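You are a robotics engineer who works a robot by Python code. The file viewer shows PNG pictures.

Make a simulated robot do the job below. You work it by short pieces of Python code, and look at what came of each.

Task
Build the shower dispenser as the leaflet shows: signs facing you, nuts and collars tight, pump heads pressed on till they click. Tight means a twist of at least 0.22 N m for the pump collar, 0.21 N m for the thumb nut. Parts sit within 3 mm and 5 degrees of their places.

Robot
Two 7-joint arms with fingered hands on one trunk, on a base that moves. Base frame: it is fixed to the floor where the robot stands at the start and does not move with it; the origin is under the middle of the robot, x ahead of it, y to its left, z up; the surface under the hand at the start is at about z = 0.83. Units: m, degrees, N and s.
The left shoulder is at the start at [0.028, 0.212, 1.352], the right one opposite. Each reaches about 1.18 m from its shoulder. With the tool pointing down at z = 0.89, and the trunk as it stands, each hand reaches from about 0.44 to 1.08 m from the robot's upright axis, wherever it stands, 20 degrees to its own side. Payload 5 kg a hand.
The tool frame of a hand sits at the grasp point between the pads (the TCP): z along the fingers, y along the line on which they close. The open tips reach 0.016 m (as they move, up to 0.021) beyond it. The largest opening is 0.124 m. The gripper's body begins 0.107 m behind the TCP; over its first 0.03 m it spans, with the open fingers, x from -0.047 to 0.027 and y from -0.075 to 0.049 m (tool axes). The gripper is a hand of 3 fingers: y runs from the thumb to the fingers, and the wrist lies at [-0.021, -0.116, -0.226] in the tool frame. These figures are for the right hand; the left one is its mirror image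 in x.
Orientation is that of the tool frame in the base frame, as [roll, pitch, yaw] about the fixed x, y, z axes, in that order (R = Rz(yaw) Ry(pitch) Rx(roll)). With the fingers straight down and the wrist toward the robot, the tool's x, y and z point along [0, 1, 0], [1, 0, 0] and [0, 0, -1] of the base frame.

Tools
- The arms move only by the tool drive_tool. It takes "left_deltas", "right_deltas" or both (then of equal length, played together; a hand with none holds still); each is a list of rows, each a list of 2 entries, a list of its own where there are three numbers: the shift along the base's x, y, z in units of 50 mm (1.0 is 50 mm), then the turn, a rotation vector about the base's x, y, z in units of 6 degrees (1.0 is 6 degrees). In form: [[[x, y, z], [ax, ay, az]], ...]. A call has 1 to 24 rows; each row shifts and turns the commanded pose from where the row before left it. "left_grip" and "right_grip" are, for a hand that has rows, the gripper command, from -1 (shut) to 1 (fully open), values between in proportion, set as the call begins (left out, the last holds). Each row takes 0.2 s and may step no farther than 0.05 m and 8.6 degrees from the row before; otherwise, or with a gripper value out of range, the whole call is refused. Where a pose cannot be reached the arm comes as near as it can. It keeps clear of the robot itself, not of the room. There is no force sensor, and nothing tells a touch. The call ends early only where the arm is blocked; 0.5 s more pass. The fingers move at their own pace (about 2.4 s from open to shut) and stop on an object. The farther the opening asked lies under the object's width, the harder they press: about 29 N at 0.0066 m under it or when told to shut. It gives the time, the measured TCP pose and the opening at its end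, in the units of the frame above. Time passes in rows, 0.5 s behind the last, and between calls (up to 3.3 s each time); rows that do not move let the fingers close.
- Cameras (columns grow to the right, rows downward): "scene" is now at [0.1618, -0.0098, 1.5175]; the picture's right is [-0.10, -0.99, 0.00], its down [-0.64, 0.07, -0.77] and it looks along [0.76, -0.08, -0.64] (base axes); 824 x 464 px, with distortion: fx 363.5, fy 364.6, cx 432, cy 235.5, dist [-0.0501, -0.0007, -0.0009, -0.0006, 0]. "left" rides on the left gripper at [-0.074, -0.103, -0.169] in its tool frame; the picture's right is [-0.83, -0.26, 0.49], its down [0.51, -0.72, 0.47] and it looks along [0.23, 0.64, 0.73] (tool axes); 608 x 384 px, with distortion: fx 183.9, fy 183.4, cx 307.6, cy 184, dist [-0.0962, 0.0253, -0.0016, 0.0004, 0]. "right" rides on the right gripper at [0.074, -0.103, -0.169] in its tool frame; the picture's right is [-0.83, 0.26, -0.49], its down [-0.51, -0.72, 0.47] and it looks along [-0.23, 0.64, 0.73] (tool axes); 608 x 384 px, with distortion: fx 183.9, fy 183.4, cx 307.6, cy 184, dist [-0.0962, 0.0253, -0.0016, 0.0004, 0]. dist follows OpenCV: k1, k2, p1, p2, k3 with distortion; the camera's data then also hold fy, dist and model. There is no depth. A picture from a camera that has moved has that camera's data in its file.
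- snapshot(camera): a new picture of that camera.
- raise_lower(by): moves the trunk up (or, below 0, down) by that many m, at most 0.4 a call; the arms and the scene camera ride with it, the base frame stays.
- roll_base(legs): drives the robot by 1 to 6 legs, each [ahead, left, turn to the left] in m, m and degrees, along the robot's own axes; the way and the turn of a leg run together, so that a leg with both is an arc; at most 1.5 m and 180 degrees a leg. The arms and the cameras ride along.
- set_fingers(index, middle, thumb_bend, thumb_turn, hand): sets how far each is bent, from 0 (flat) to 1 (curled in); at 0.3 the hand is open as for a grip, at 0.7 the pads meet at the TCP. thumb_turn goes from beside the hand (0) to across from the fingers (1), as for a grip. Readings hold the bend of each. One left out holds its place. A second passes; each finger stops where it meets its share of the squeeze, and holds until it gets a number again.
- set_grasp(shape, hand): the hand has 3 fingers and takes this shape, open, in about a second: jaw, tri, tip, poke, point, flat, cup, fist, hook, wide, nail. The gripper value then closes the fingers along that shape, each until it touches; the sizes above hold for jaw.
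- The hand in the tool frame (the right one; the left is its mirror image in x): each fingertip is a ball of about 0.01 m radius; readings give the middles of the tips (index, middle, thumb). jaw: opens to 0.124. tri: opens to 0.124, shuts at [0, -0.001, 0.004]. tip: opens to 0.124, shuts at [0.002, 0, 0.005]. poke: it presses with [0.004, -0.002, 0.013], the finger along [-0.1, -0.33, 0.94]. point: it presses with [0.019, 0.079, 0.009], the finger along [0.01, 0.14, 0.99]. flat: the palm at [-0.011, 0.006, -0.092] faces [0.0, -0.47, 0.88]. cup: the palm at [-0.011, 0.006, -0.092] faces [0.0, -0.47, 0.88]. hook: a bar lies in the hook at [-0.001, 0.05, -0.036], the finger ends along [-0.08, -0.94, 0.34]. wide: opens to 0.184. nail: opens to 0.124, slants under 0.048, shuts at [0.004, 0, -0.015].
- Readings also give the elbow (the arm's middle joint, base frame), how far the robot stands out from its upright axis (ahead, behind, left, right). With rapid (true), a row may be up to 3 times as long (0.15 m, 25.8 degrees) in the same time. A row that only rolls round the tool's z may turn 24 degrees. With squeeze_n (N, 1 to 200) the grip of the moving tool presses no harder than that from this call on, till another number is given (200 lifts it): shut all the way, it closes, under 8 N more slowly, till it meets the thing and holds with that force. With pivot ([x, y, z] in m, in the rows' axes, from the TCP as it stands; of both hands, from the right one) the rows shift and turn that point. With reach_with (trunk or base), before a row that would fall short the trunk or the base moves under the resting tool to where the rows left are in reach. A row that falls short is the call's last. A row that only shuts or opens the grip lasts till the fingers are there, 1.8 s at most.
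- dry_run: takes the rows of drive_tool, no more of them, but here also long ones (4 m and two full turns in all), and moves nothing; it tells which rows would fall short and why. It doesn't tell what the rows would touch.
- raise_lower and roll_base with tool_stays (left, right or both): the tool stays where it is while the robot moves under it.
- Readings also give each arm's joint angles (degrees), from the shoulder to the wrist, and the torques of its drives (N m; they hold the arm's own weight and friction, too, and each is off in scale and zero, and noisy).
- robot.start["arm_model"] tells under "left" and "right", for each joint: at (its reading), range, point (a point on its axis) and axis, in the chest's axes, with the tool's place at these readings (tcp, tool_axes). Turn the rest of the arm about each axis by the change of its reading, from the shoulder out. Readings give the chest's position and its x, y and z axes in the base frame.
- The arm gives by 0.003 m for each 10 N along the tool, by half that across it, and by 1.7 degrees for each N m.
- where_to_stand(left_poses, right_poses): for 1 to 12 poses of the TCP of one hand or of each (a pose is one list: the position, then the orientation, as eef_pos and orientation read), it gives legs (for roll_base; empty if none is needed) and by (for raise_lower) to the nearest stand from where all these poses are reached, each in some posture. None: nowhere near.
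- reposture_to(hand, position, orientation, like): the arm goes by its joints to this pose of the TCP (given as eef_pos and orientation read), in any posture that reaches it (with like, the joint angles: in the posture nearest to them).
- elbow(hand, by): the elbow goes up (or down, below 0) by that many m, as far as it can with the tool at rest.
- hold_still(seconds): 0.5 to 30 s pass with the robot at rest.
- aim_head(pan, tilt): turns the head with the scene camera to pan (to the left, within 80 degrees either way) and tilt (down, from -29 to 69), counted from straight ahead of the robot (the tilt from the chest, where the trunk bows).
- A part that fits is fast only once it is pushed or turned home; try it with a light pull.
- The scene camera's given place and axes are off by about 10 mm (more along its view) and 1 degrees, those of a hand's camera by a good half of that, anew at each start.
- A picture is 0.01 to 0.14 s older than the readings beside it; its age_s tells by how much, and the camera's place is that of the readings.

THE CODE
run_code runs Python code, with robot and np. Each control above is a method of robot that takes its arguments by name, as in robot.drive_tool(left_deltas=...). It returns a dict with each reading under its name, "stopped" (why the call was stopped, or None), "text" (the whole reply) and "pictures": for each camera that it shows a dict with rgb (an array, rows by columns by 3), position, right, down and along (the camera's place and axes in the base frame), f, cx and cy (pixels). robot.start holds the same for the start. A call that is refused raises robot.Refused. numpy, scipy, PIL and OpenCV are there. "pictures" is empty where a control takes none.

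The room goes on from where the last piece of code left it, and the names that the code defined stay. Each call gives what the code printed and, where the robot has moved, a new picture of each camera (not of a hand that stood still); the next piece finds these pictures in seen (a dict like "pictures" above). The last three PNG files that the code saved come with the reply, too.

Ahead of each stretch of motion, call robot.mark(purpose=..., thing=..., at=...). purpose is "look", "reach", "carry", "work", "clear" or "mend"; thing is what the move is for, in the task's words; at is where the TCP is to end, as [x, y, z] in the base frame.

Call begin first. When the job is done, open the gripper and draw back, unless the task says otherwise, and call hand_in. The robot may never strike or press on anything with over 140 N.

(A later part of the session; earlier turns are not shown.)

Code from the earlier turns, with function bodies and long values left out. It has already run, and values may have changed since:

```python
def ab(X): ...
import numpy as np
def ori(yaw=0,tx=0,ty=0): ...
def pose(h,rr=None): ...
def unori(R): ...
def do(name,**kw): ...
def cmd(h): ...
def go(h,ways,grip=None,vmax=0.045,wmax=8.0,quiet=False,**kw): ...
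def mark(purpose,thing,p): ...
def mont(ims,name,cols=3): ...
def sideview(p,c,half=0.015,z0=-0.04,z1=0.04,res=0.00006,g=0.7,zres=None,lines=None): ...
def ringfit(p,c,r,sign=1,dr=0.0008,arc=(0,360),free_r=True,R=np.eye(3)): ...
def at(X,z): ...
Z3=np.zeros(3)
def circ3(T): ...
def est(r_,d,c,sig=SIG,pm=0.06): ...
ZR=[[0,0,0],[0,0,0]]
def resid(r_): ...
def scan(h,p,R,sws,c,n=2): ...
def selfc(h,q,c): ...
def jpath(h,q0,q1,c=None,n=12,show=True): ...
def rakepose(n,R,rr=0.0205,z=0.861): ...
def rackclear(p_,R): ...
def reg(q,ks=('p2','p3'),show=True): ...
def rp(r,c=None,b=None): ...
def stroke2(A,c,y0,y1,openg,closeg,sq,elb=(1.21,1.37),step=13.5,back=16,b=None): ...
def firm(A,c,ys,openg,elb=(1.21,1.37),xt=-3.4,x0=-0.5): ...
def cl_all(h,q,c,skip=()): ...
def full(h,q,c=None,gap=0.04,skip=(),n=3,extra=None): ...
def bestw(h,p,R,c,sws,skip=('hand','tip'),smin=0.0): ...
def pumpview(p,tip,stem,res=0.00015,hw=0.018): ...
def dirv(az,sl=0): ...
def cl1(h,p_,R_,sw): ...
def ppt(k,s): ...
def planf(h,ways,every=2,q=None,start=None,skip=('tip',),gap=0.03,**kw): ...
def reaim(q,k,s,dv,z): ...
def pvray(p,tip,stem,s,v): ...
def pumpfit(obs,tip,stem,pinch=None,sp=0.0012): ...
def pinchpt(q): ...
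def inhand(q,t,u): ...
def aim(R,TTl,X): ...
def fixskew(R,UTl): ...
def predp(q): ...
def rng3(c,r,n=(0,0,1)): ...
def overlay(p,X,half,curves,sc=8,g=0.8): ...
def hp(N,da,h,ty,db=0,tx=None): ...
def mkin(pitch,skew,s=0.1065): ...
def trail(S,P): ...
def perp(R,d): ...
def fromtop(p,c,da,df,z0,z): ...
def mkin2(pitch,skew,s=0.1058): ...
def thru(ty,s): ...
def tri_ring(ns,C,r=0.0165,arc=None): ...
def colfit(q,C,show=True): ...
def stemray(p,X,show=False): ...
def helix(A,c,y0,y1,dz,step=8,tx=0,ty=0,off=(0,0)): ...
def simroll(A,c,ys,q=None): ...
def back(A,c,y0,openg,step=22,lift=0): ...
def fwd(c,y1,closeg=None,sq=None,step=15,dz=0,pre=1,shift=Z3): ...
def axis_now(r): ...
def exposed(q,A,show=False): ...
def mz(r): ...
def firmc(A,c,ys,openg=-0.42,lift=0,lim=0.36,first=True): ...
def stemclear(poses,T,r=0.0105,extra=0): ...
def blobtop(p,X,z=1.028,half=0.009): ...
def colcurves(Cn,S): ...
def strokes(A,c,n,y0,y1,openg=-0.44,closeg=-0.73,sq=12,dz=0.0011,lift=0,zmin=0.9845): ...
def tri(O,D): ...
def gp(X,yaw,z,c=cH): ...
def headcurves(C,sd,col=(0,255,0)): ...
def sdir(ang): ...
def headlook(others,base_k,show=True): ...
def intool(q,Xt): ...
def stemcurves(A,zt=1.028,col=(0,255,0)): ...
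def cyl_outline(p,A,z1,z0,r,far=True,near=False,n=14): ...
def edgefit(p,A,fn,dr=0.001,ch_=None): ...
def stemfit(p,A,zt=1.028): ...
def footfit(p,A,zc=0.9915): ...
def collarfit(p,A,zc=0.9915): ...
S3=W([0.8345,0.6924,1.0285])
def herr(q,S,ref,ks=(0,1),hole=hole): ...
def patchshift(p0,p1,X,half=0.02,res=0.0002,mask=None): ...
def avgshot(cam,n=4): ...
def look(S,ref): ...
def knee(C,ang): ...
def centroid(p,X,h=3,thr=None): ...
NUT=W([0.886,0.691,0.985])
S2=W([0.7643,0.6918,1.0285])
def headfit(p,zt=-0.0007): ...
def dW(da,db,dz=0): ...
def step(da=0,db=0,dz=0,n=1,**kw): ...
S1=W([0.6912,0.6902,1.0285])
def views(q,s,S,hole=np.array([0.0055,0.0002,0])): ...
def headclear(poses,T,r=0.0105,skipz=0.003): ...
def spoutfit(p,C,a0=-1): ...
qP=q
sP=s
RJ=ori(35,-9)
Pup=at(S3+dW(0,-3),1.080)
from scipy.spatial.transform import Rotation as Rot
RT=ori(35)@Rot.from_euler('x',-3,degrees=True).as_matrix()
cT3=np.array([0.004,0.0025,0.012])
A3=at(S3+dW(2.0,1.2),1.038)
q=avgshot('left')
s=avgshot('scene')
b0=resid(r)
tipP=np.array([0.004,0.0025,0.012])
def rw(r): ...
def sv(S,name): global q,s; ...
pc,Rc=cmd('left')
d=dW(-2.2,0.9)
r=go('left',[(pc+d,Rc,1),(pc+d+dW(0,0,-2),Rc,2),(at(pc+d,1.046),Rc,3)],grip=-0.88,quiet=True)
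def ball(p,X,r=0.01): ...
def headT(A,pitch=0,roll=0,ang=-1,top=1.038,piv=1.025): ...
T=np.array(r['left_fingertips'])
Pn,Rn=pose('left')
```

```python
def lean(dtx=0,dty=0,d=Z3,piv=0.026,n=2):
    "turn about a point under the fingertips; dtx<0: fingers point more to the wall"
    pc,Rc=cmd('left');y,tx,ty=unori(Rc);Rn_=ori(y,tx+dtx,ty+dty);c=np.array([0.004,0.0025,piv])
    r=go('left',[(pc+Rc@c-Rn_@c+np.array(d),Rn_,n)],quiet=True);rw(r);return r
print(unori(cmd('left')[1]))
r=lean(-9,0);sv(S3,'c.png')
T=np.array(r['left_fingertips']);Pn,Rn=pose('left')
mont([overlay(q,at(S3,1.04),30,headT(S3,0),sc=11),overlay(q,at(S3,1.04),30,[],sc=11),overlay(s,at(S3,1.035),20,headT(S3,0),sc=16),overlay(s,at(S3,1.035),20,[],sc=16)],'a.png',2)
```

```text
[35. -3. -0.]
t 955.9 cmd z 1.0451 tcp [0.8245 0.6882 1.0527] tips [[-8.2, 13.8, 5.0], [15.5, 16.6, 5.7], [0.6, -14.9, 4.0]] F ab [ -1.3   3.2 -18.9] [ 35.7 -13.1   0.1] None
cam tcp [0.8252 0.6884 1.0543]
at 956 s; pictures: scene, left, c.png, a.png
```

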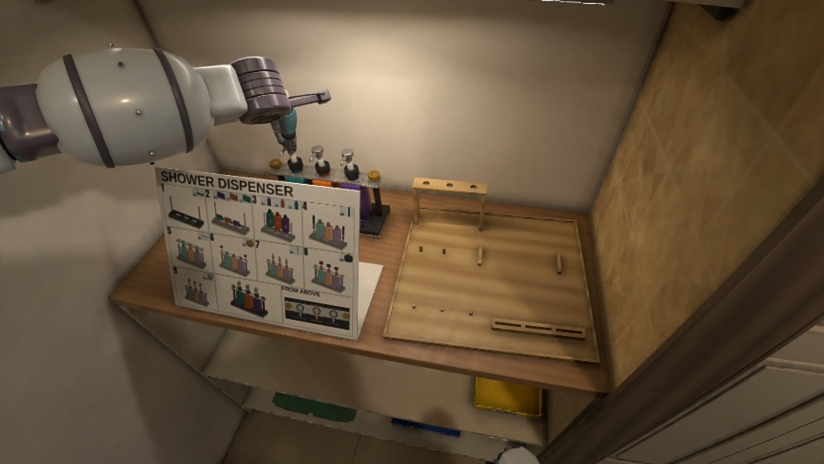

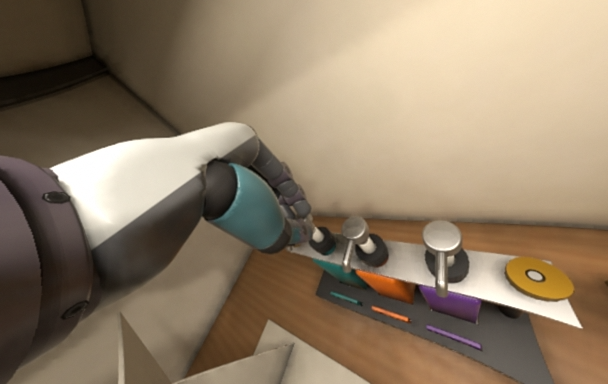

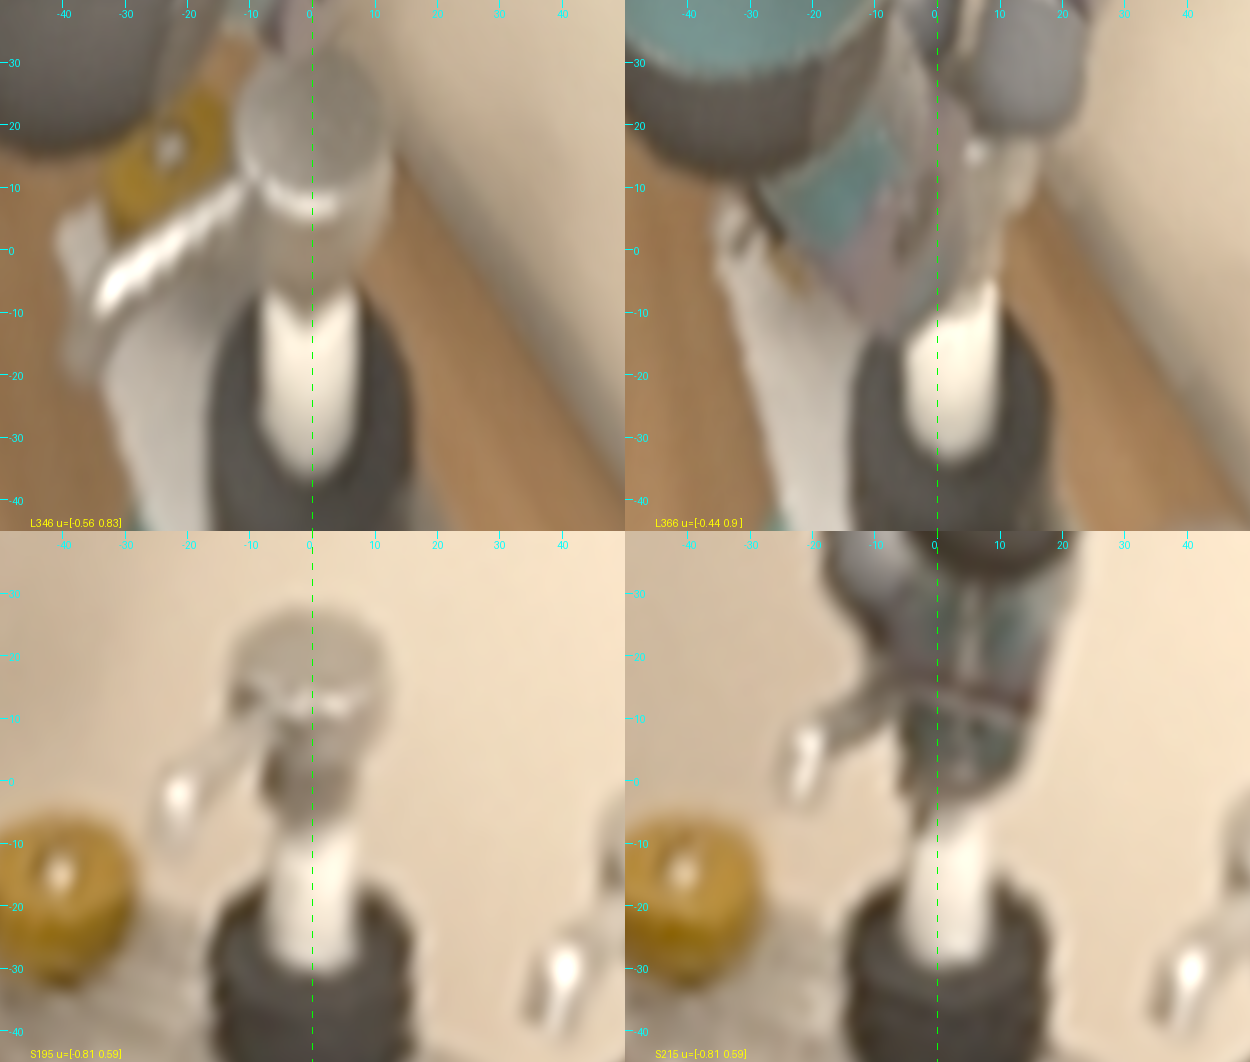

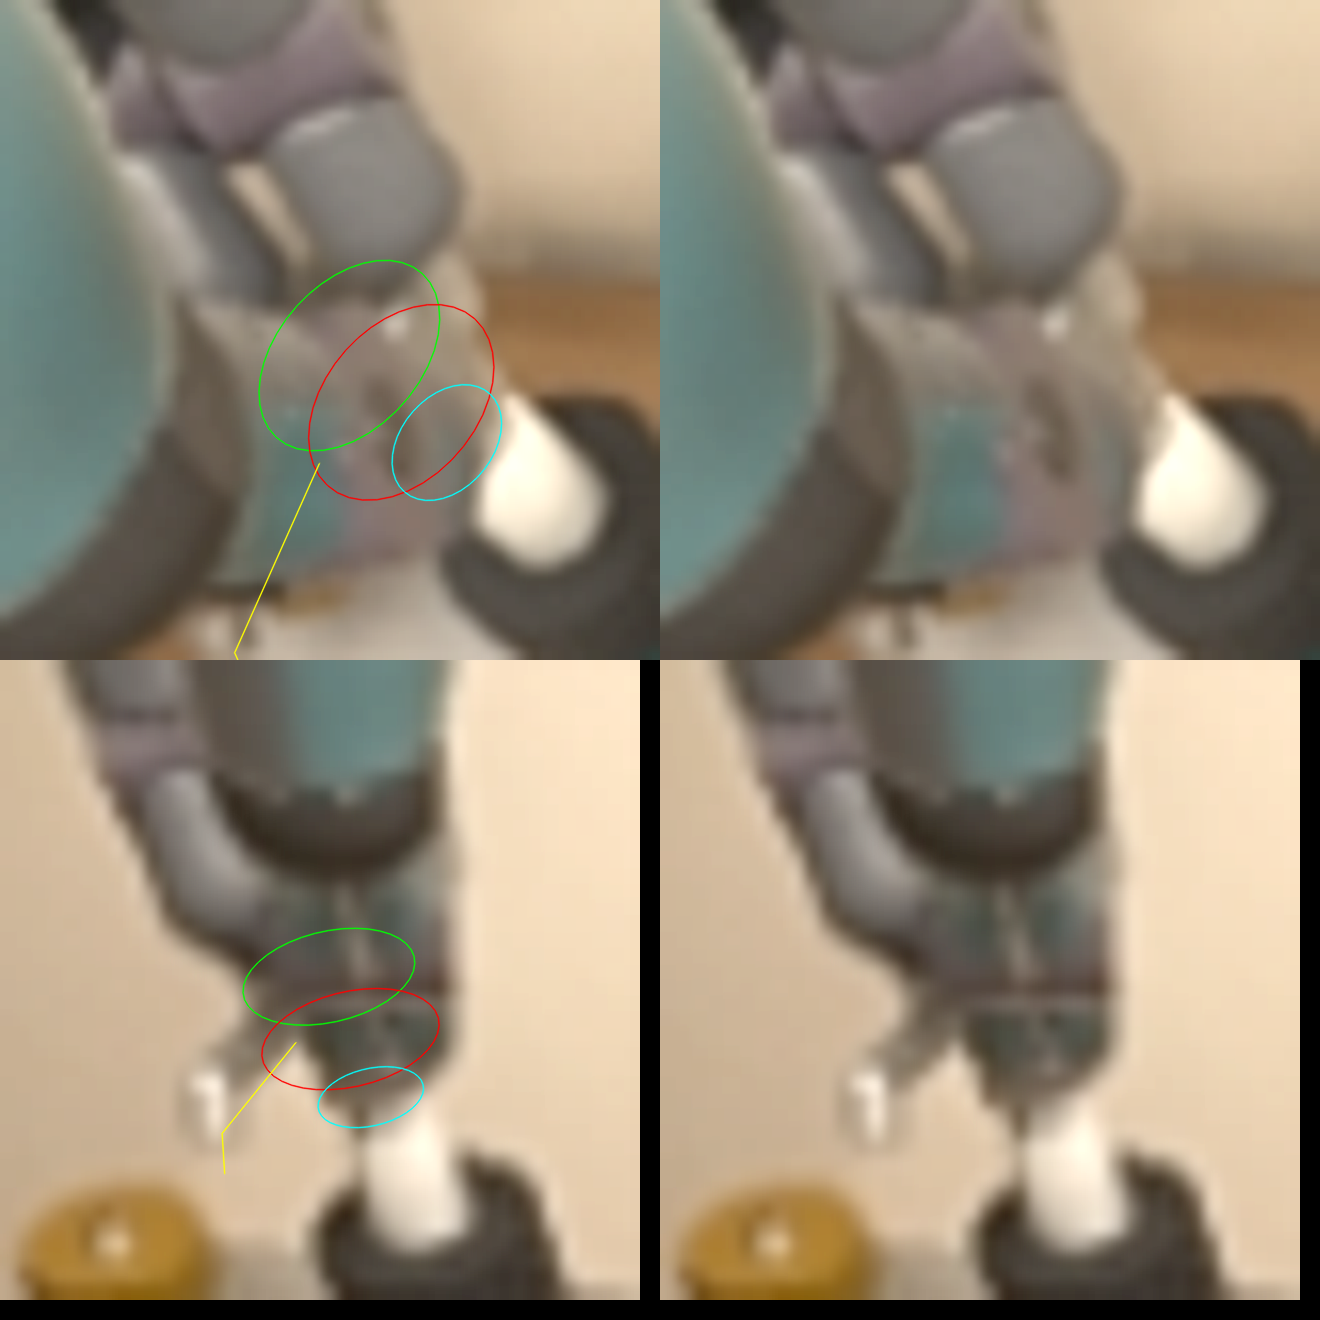

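```python
mark('mend','pump head',at(S3,1.05))
pc,Rc=cmd('left');cG=np.array([0.0048,0.0005,0.0045]);A3=S3+dW(2.0,2.5)
r=go('left',[(pc+dW(0,-1,17),Rc,2)],quiet=True)
r=go('left',[(at(A3-ori(46)@cG,1.0635),ori(41,-7),2),(at(A3-ori(46)@cG,1.0625),ori(46,-3),2)],grip=-0.44,quiet=True);rp(r);b0=resid(r)
sv(S3,'b.png');Pn,Rn=pose('left')
c3,r_,sc=ringfit(q,at(S3,1.038),0.0117,sign=-1,dr=0.001,free_r=False);print(ab(c3).round(4),sc,(ori(46).T@(c3-q['pose'][0])*1000).round(1),ab(collarfit(q,S3)[0]).round(4))
mont([overlay(q,at(S3,1.03),30,headT(S3,0)+stemcurves(S3,1.0285)[2:],sc=11),overlay(q,at(S3,1.03),30,[],sc=11),overlay(s,at(S3,1.03),20,headT(S3,0)+stemcurves(S3,1.0285)[2:],sc=16),overlay(s,at(S3,1.03),20,[],sc=16)],'a.png',2)
```

```text
t 958.6 yaw 47 tips x [-8.6 15.  -0.4] y [ 27.   27.2 -28.1] (array([3.4, 0.6]), 29.0) z 1.0607 off [-1.9 -1.2 -1.8] | F tool [-0.6  0.4  1.5] Mz cw -0.06 +-0.08 chi 2.2 elb 1.35
cam tcp [0.8321 0.6962 1.0595]
[0.8365 0.6913 1.038 ] 0.19555856302375496 [ 6.6 -0.2 21.5] [0.8256 0.6908 0.9915]
at 959 s; pictures: scene, left, b.png, a.png
```

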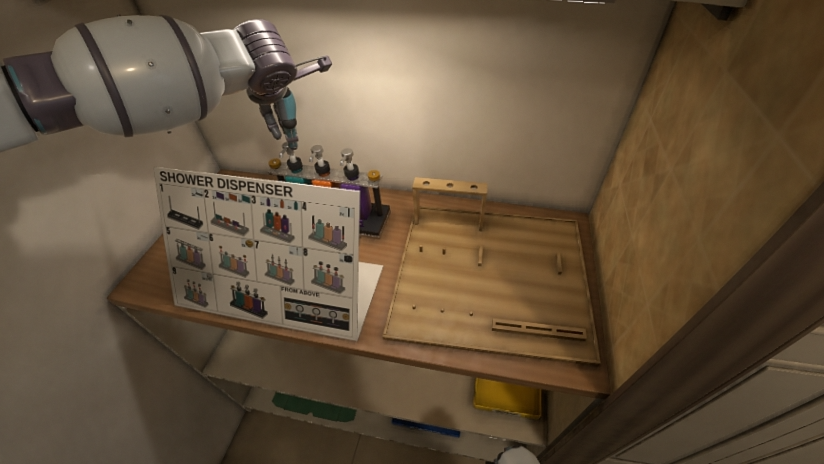

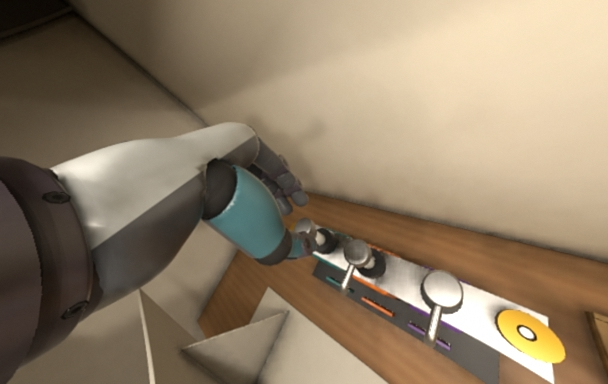

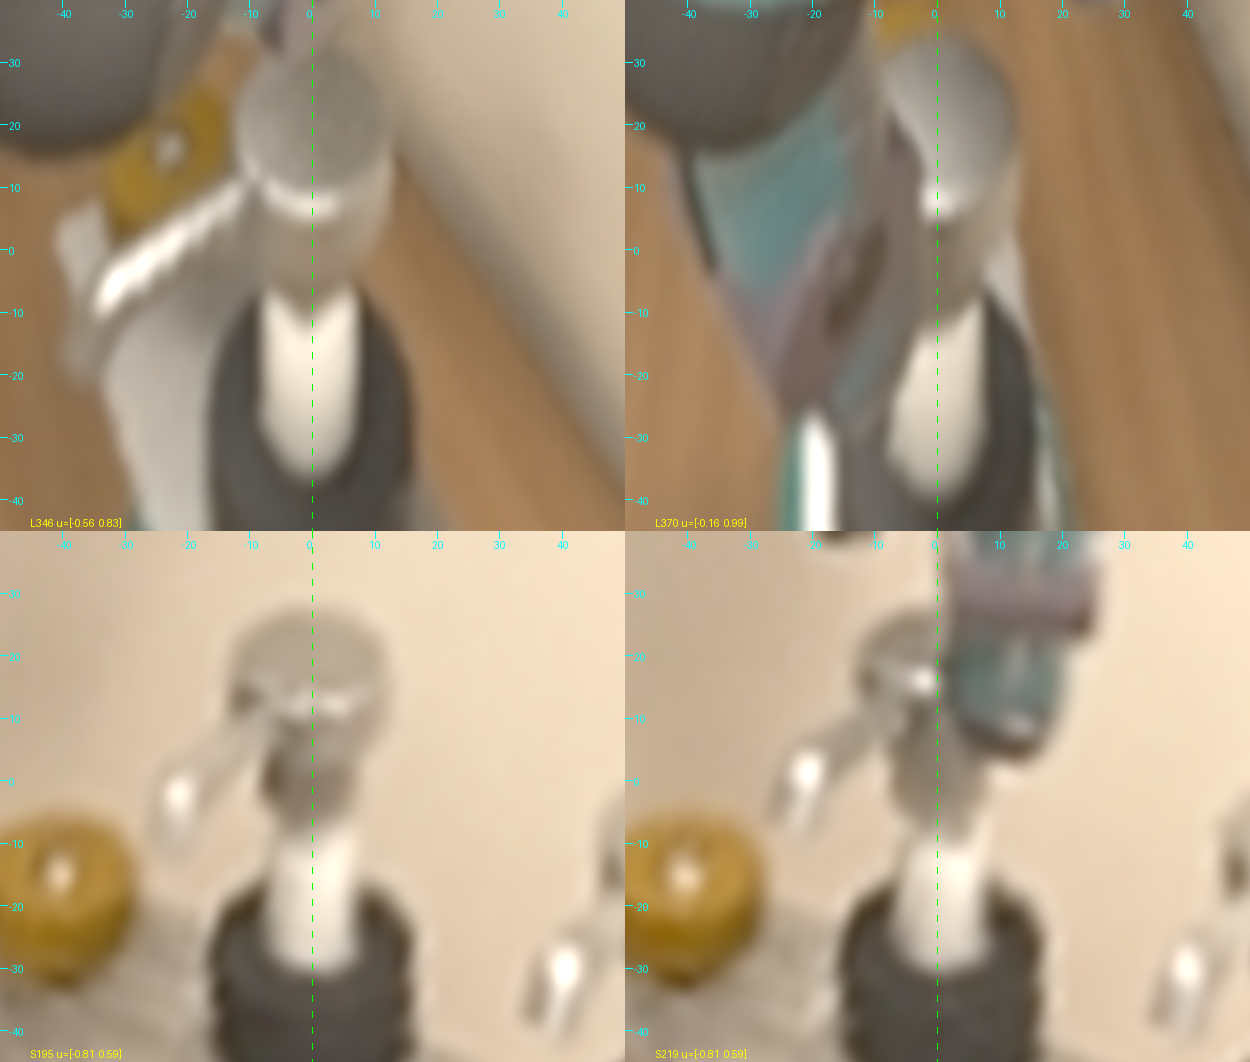

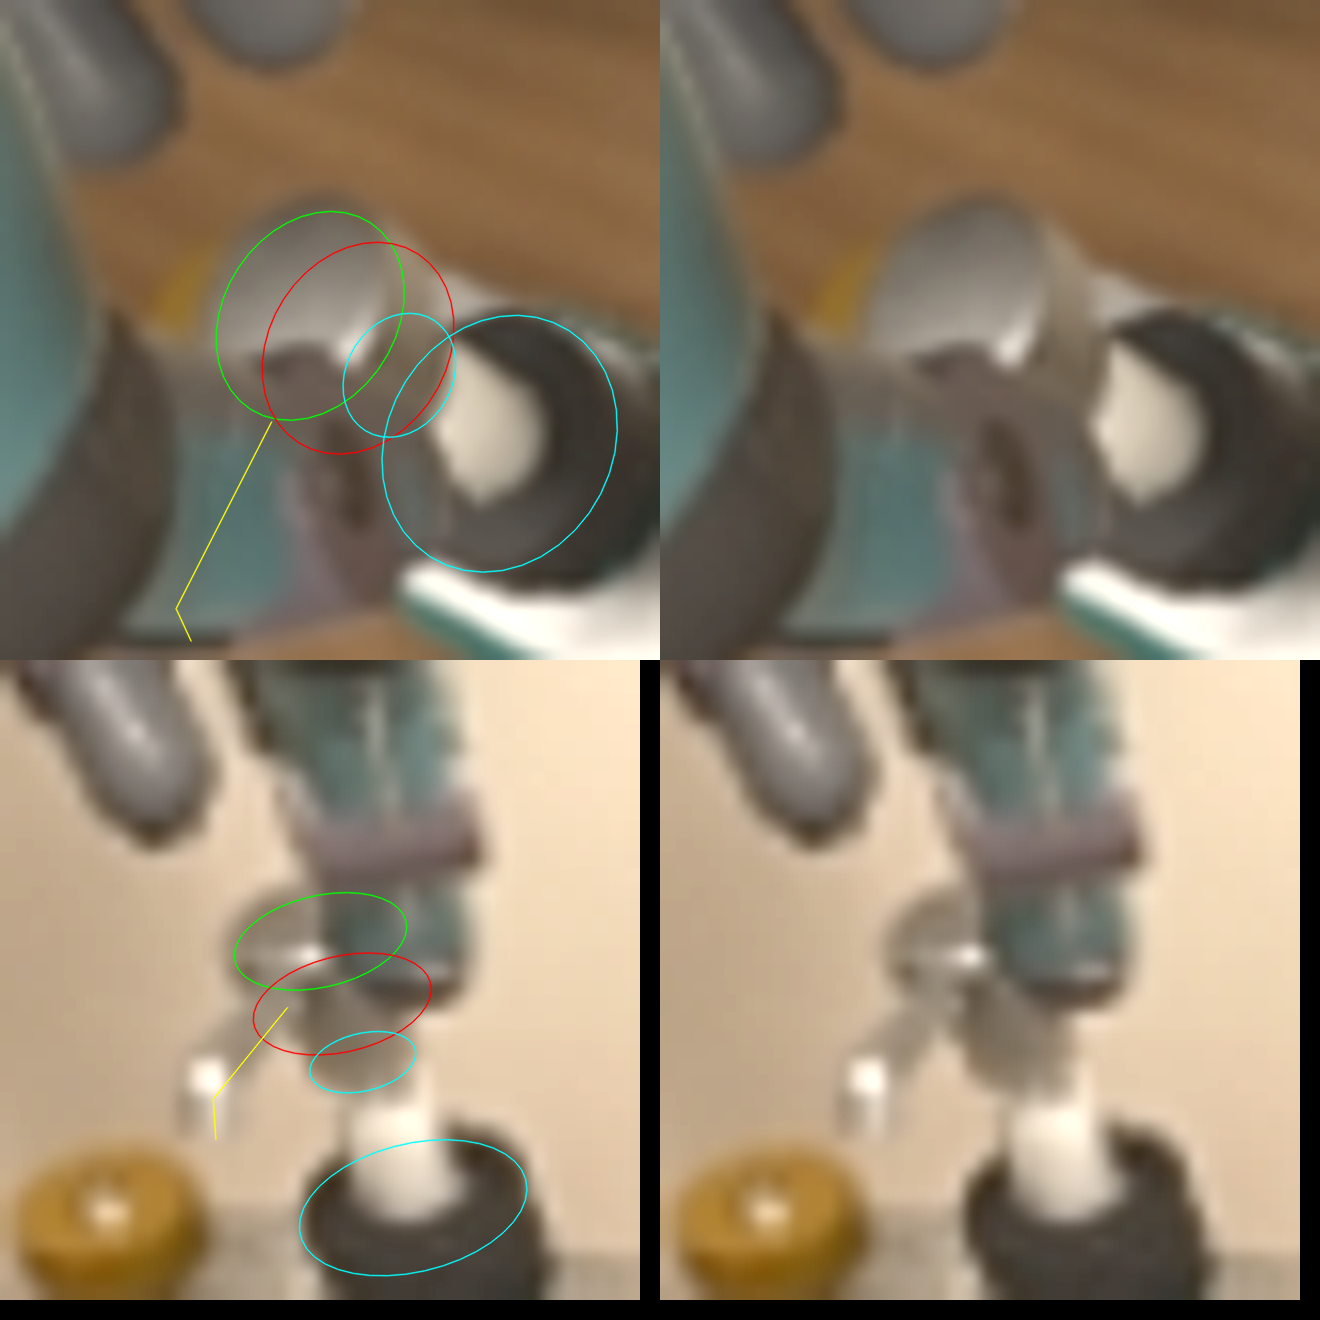

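```python
pc,Rc=cmd('left');tipP=np.array([0.0048,0.0005,0.005])
r=go('left',[(at(pc,1.0452),ori(46),2)],quiet=True);b0=resid(r)
r=do('drive_tool',left_deltas=[ZR],left_grip=-0.9,squeeze_n=200);rw(r);print(circ3(np.array(r['left_fingertips'])*1000))
mark('work','pump head',at(S3,1.04))
r=lean(-3.5,0,dW(0,0,-5),piv=0.017);sv(S3,'b.png');print(headfit(q)[1:])
mont([overlay(q,at(S3,1.035),30,headT(S3,0)+stemcurves(S3,1.0285)[2:],sc=11),overlay(q,at(S3,1.035),30,[],sc=11)],'a.png',2)
```

```text
t 961.5 cmd z 1.0452 tcp [0.8307 0.6967 1.0436] tips [[-8.7, 14.1, 5.2], [15.8, 18.7, 5.7], [-0.2, -17.2, 2.4]] F ab [-0.1  0.1  0.8] [46.6 -0.6  0.1] None
(array([6.4, 1.4]), 19.7)
t 962.4 cmd z 1.0400 tcp [0.8294 0.6957 1.0418] tips [[-9.2, 13.1, 3.8], [15.5, 18.0, 4.7], [-0.2, -17.2, 2.4]] F ab [ 0.6  0.9 -6.4] [46.7 -4.2  0.2] None
cam tcp [0.8311 0.6949 1.0423]
(array([ 0.5, -5.7, -1.1]), np.float64(0.13))
at 962 s; pictures: scene, left, b.png, a.png
```

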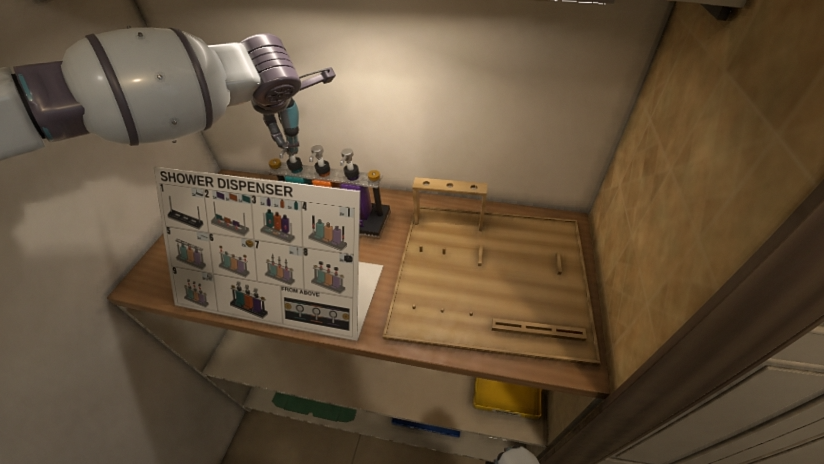

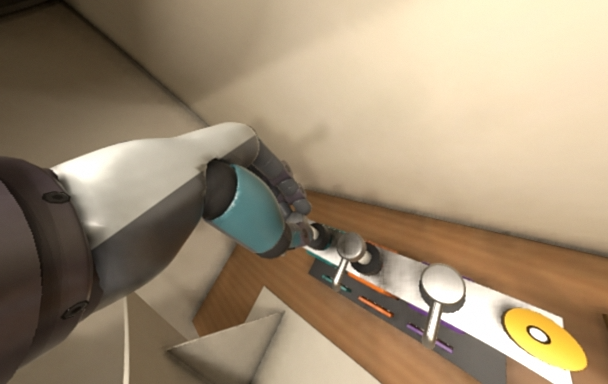

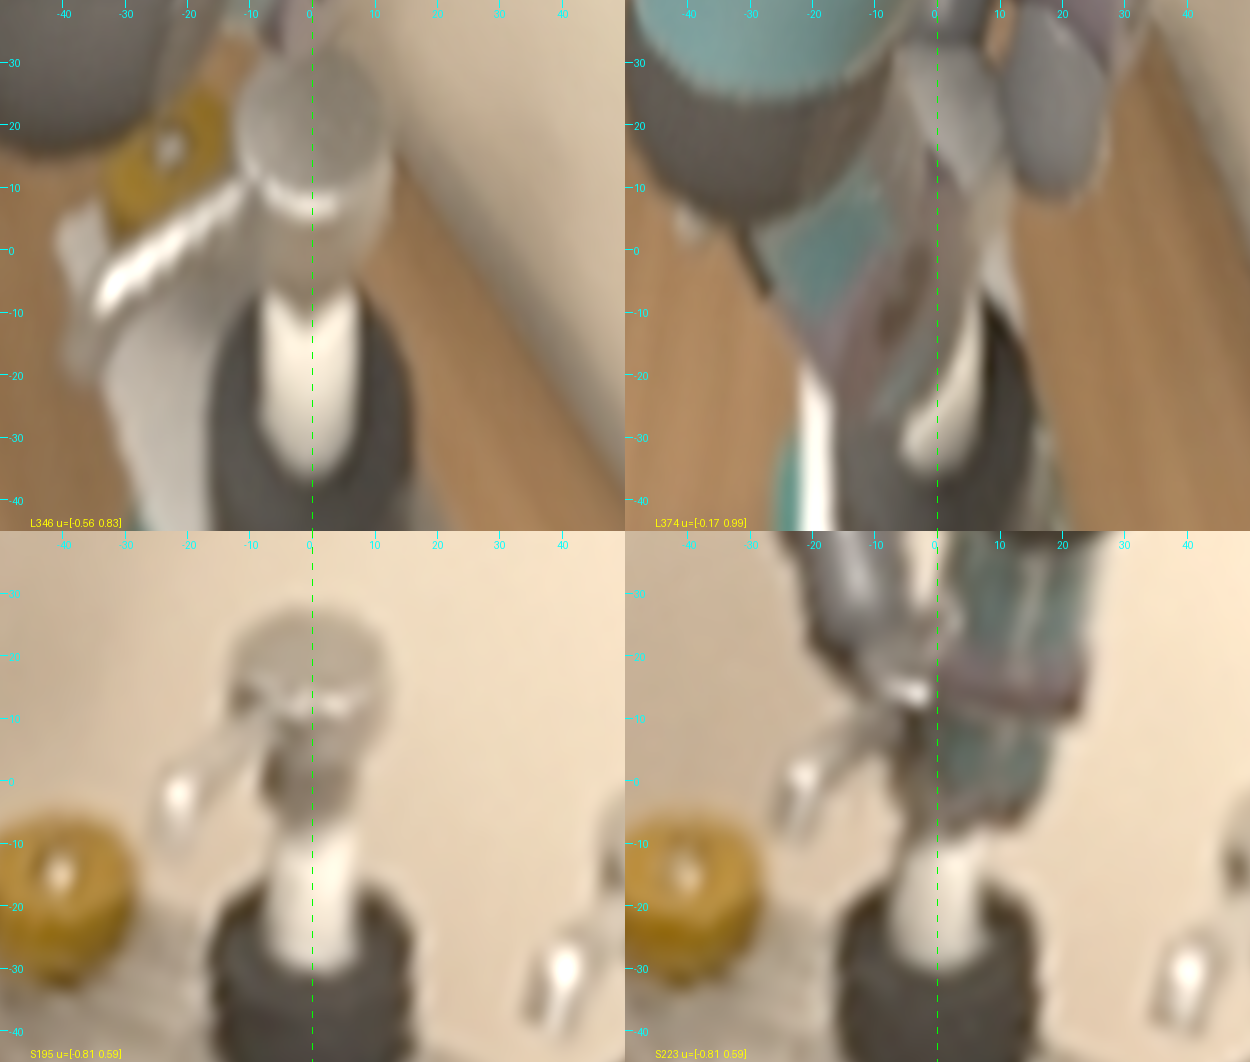

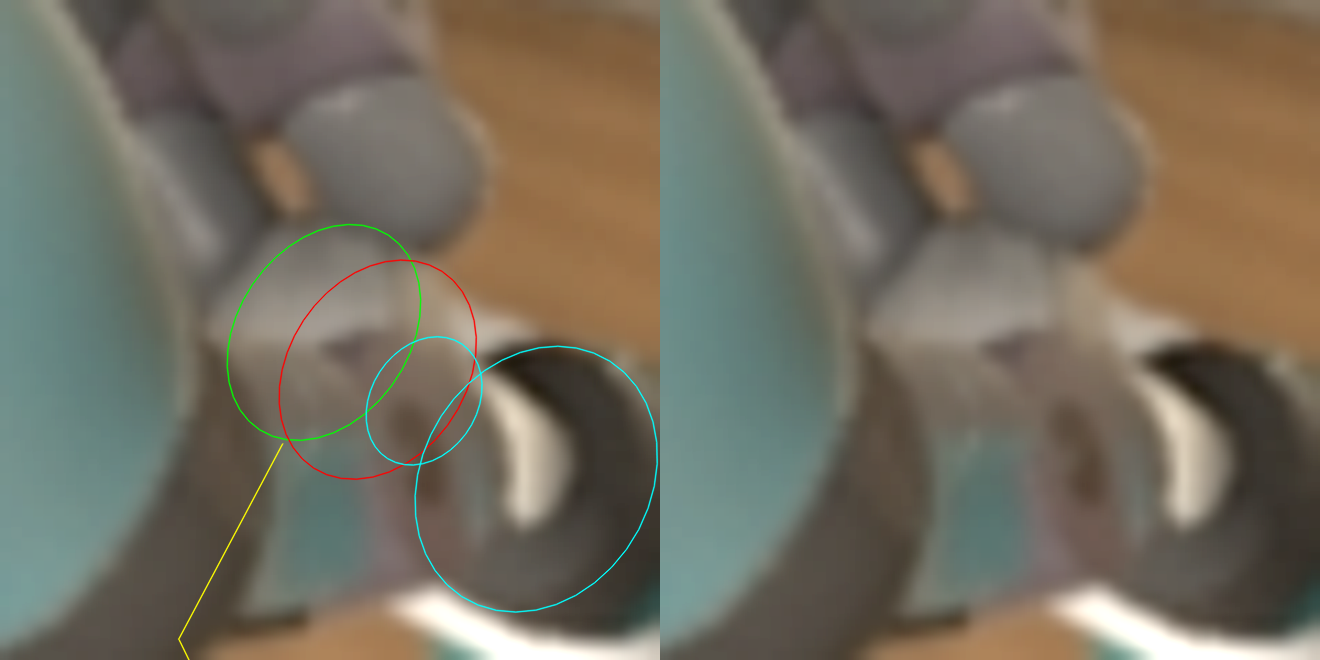

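```python
H=[dict(),dict(top=1.0405),dict(pitch=4,roll=8)]
ims=[overlay(q,at(S3,1.035),22,headT(S3+dW(0.6,0),**h),sc=11) for h in H]+[overlay(q,at(S3,1.035),22,[],sc=11)]+[overlay(s,at(S3,1.03),15,headT(S3+dW(0.6,0),**h),sc=16) for h in H]+[overlay(s,at(S3,1.03),15,[],sc=16)]
ims+=[overlay(sP,at(S3,1.03),15,headT(S3),sc=16),overlay(s,at(S2,1.03),15,headT(S2),sc=16),overlay(s,at(S1,1.03),15,headT(S1),sc=16),overlay(qP,at(S3,1.035),22,headT(S3),sc=11)]
mont(ims,'c.png',4);print([ab(c[0][0]-at(S3,1.038)) for c in headT(S3,roll=8)][:1], ab(np.mean(headT(S3,roll=8)[0][0],0)))
```

```text
[array([ 0.0084, -0.01  , -0.001 ])] [0.8365 0.6922 1.0379]
at 962 s; pictures: c.png
```

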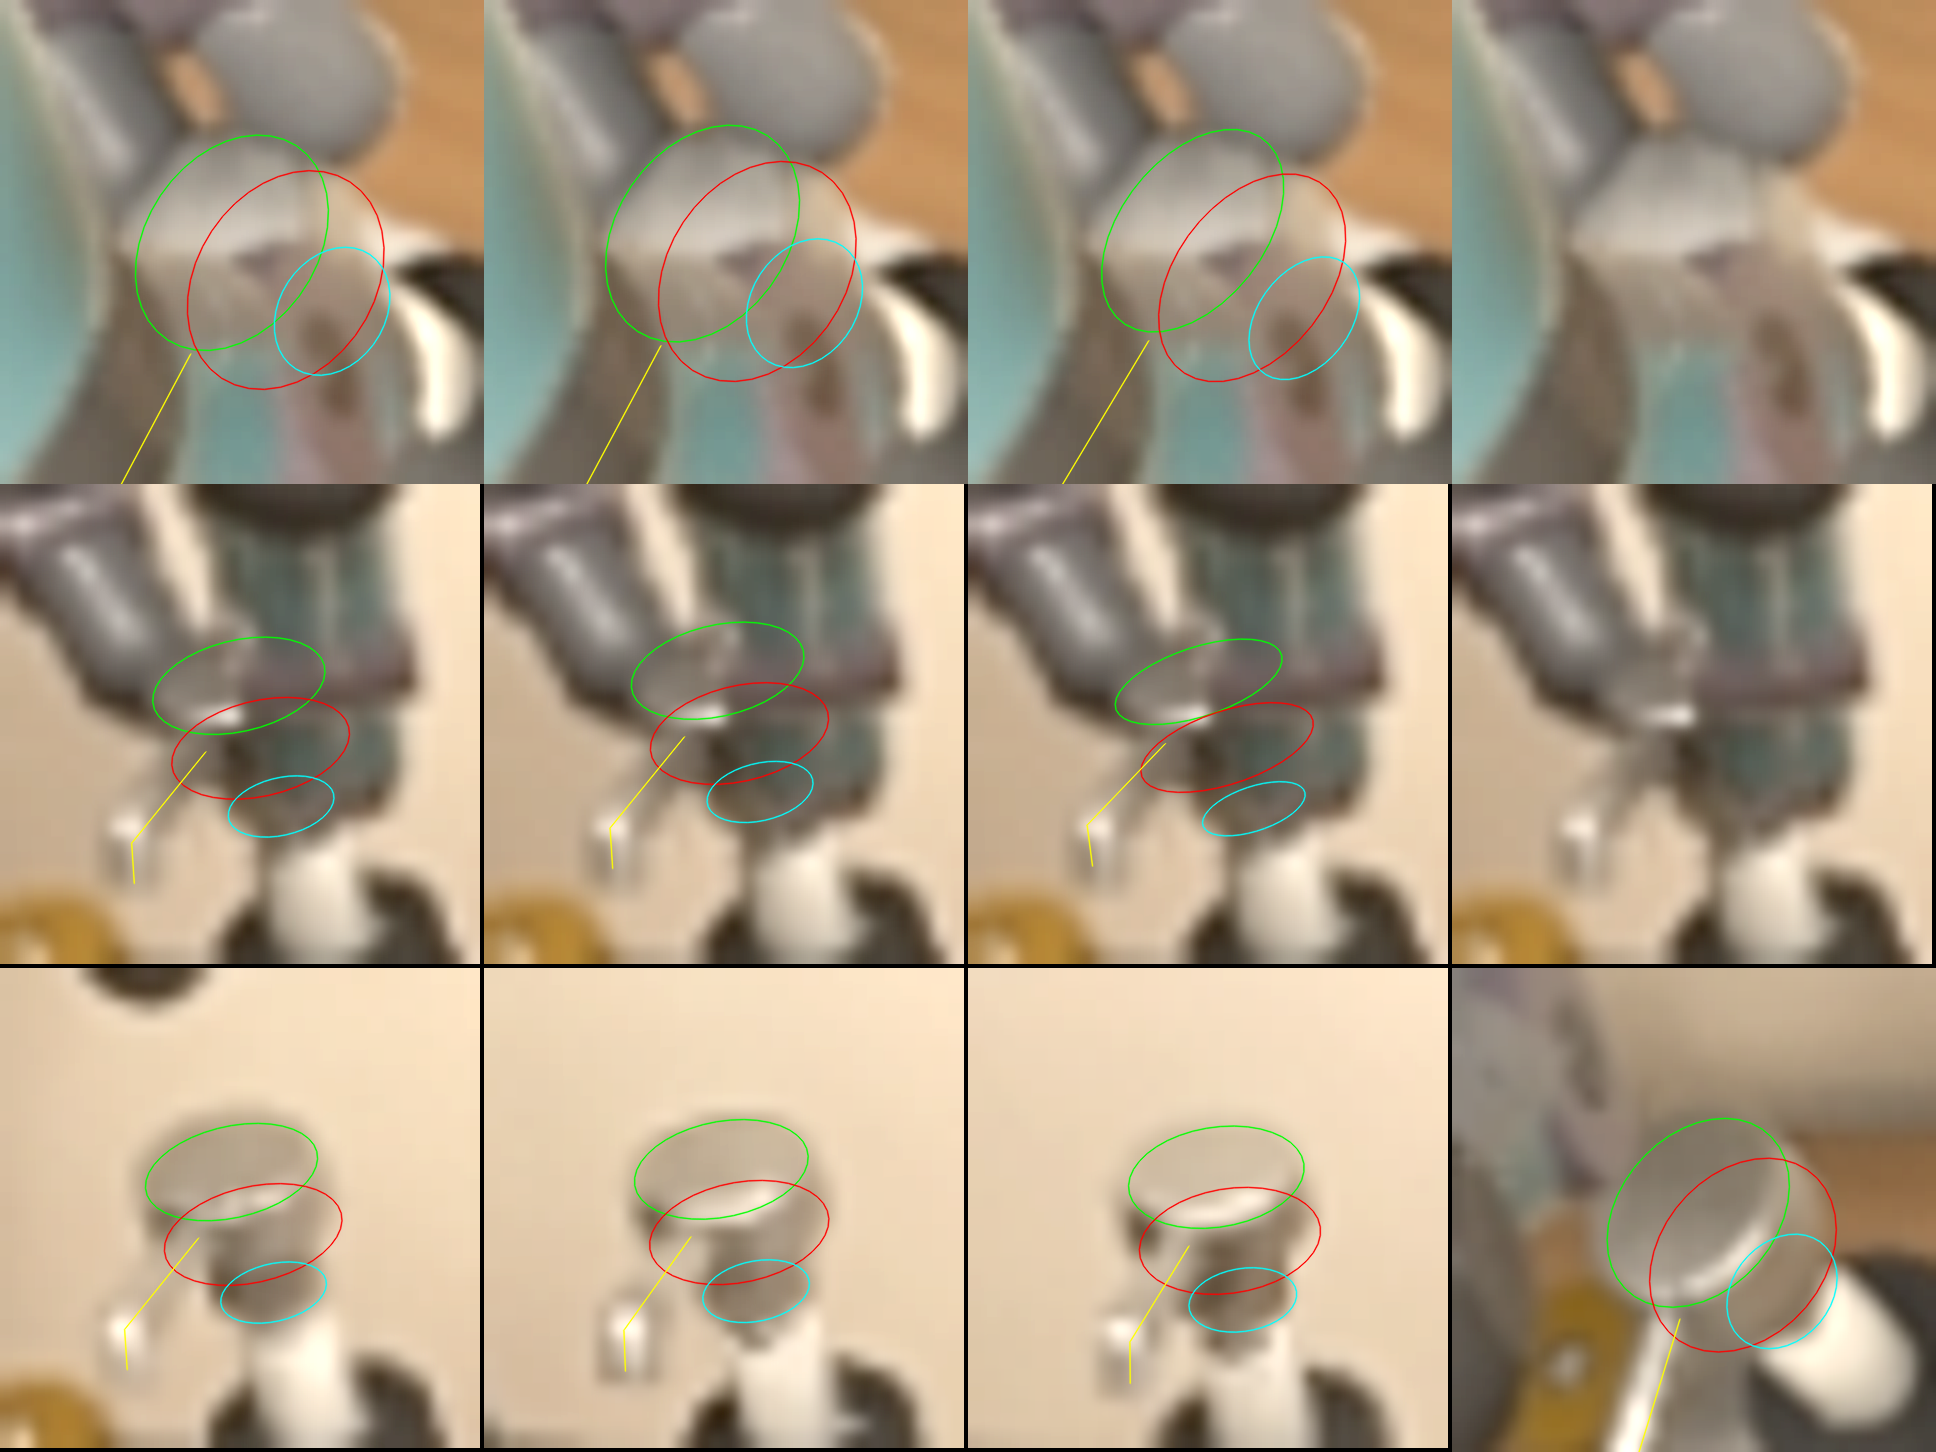

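```python
r=lean(-1.5,-1.5,dW(0,0,-9),piv=0.017,n=3);print(unori(cmd('left')[1]))
def chk(name):
    global q,s
    q=avgshot('left');s=avgshot('scene');print('cam tcp',ab(q['pose'][0]).round(4),'knee-nut',(centroid(s,knee(at(S3,1.039),-1))-centroid(s,NUT,2)).round(2))
    mont([overlay(q,at(S3,1.035),26,headT(S3)+stemcurves(S3,1.0285)[2:],sc=11),overlay(q,at(S3,1.035),26,[],sc=11),overlay(s,at(S3,1.03),18,headT(S3)+stemcurves(S3,1.0285)[2:],sc=16),overlay(s,at(S3,1.03),18,[],sc=16)],name,2)
print('ref',(centroid(sP,knee(at(S3,1.039),-1))-centroid(sP,NUT,2)).round(2),'before',(centroid(s,knee(at(S3,1.039),-1))-centroid(s,NUT,2)).round(2));chk('a.png')
```

```text
t 963.5 cmd z 1.0308 tcp [0.8274 0.6954 1.0414] tips [[-9.2, 13.1, 3.8], [15.9, 19.1, 3.5], [-0.1, -16.8, 2.4]] F ab [ -0.6   1.1 -21.3] [46.7 -6.  -1.2] None
[46.  -5.  -1.5]
ref [ 6.56 -6.91] before [ 5.99 -8.12]
cam tcp [0.8296 0.6942 1.0402] knee-nut [ 6.63 -7.74]
at 964 s; pictures: scene, a.png
```

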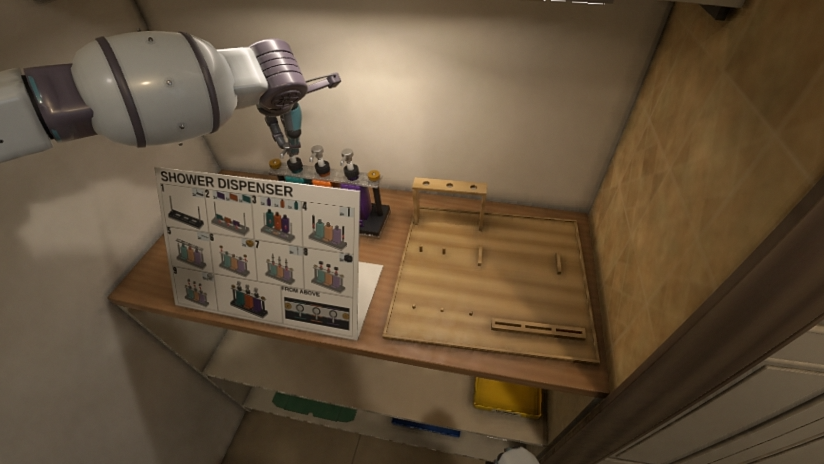

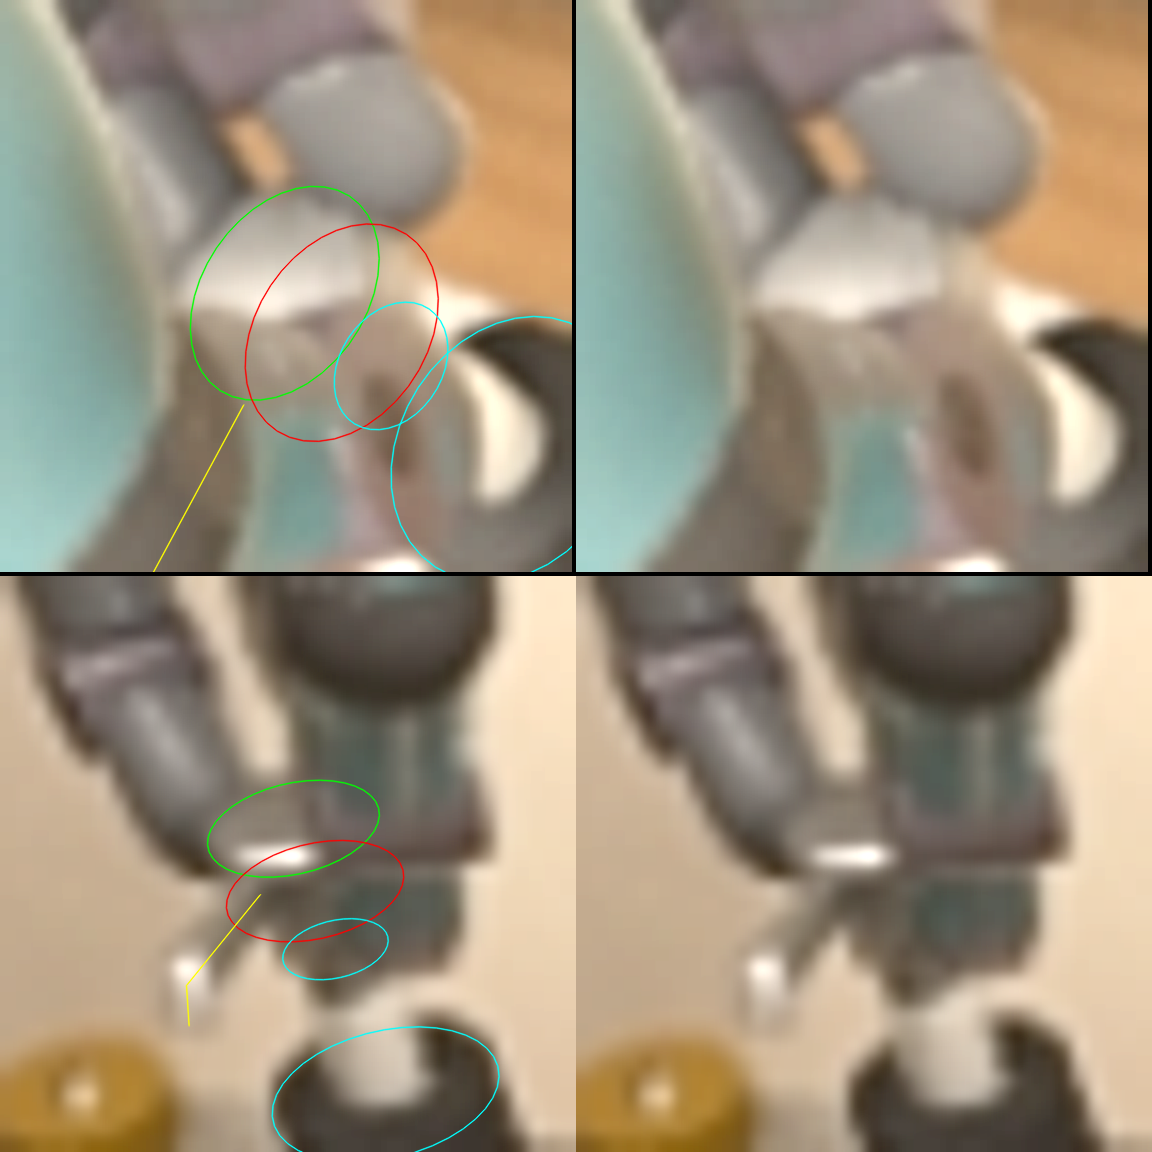

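```python
r=lean(0,0,dW(0.4,0,-6.5),n=2);chk('b.png')
```

```text
t 964.2 cmd z 1.0243 tcp [0.8273 0.6975 1.0402] tips [[-9.2, 13.1, 3.8], [15.9, 19.1, 3.5], [1.2, -16.4, 2.0]] F ab [ -0.2   2.5 -30.2] [46.7 -6.2 -1.3] None
cam tcp [0.8284 0.6966 1.0407] knee-nut [ 6.88 -7.26]
at 964 s; pictures: scene, b.png
```

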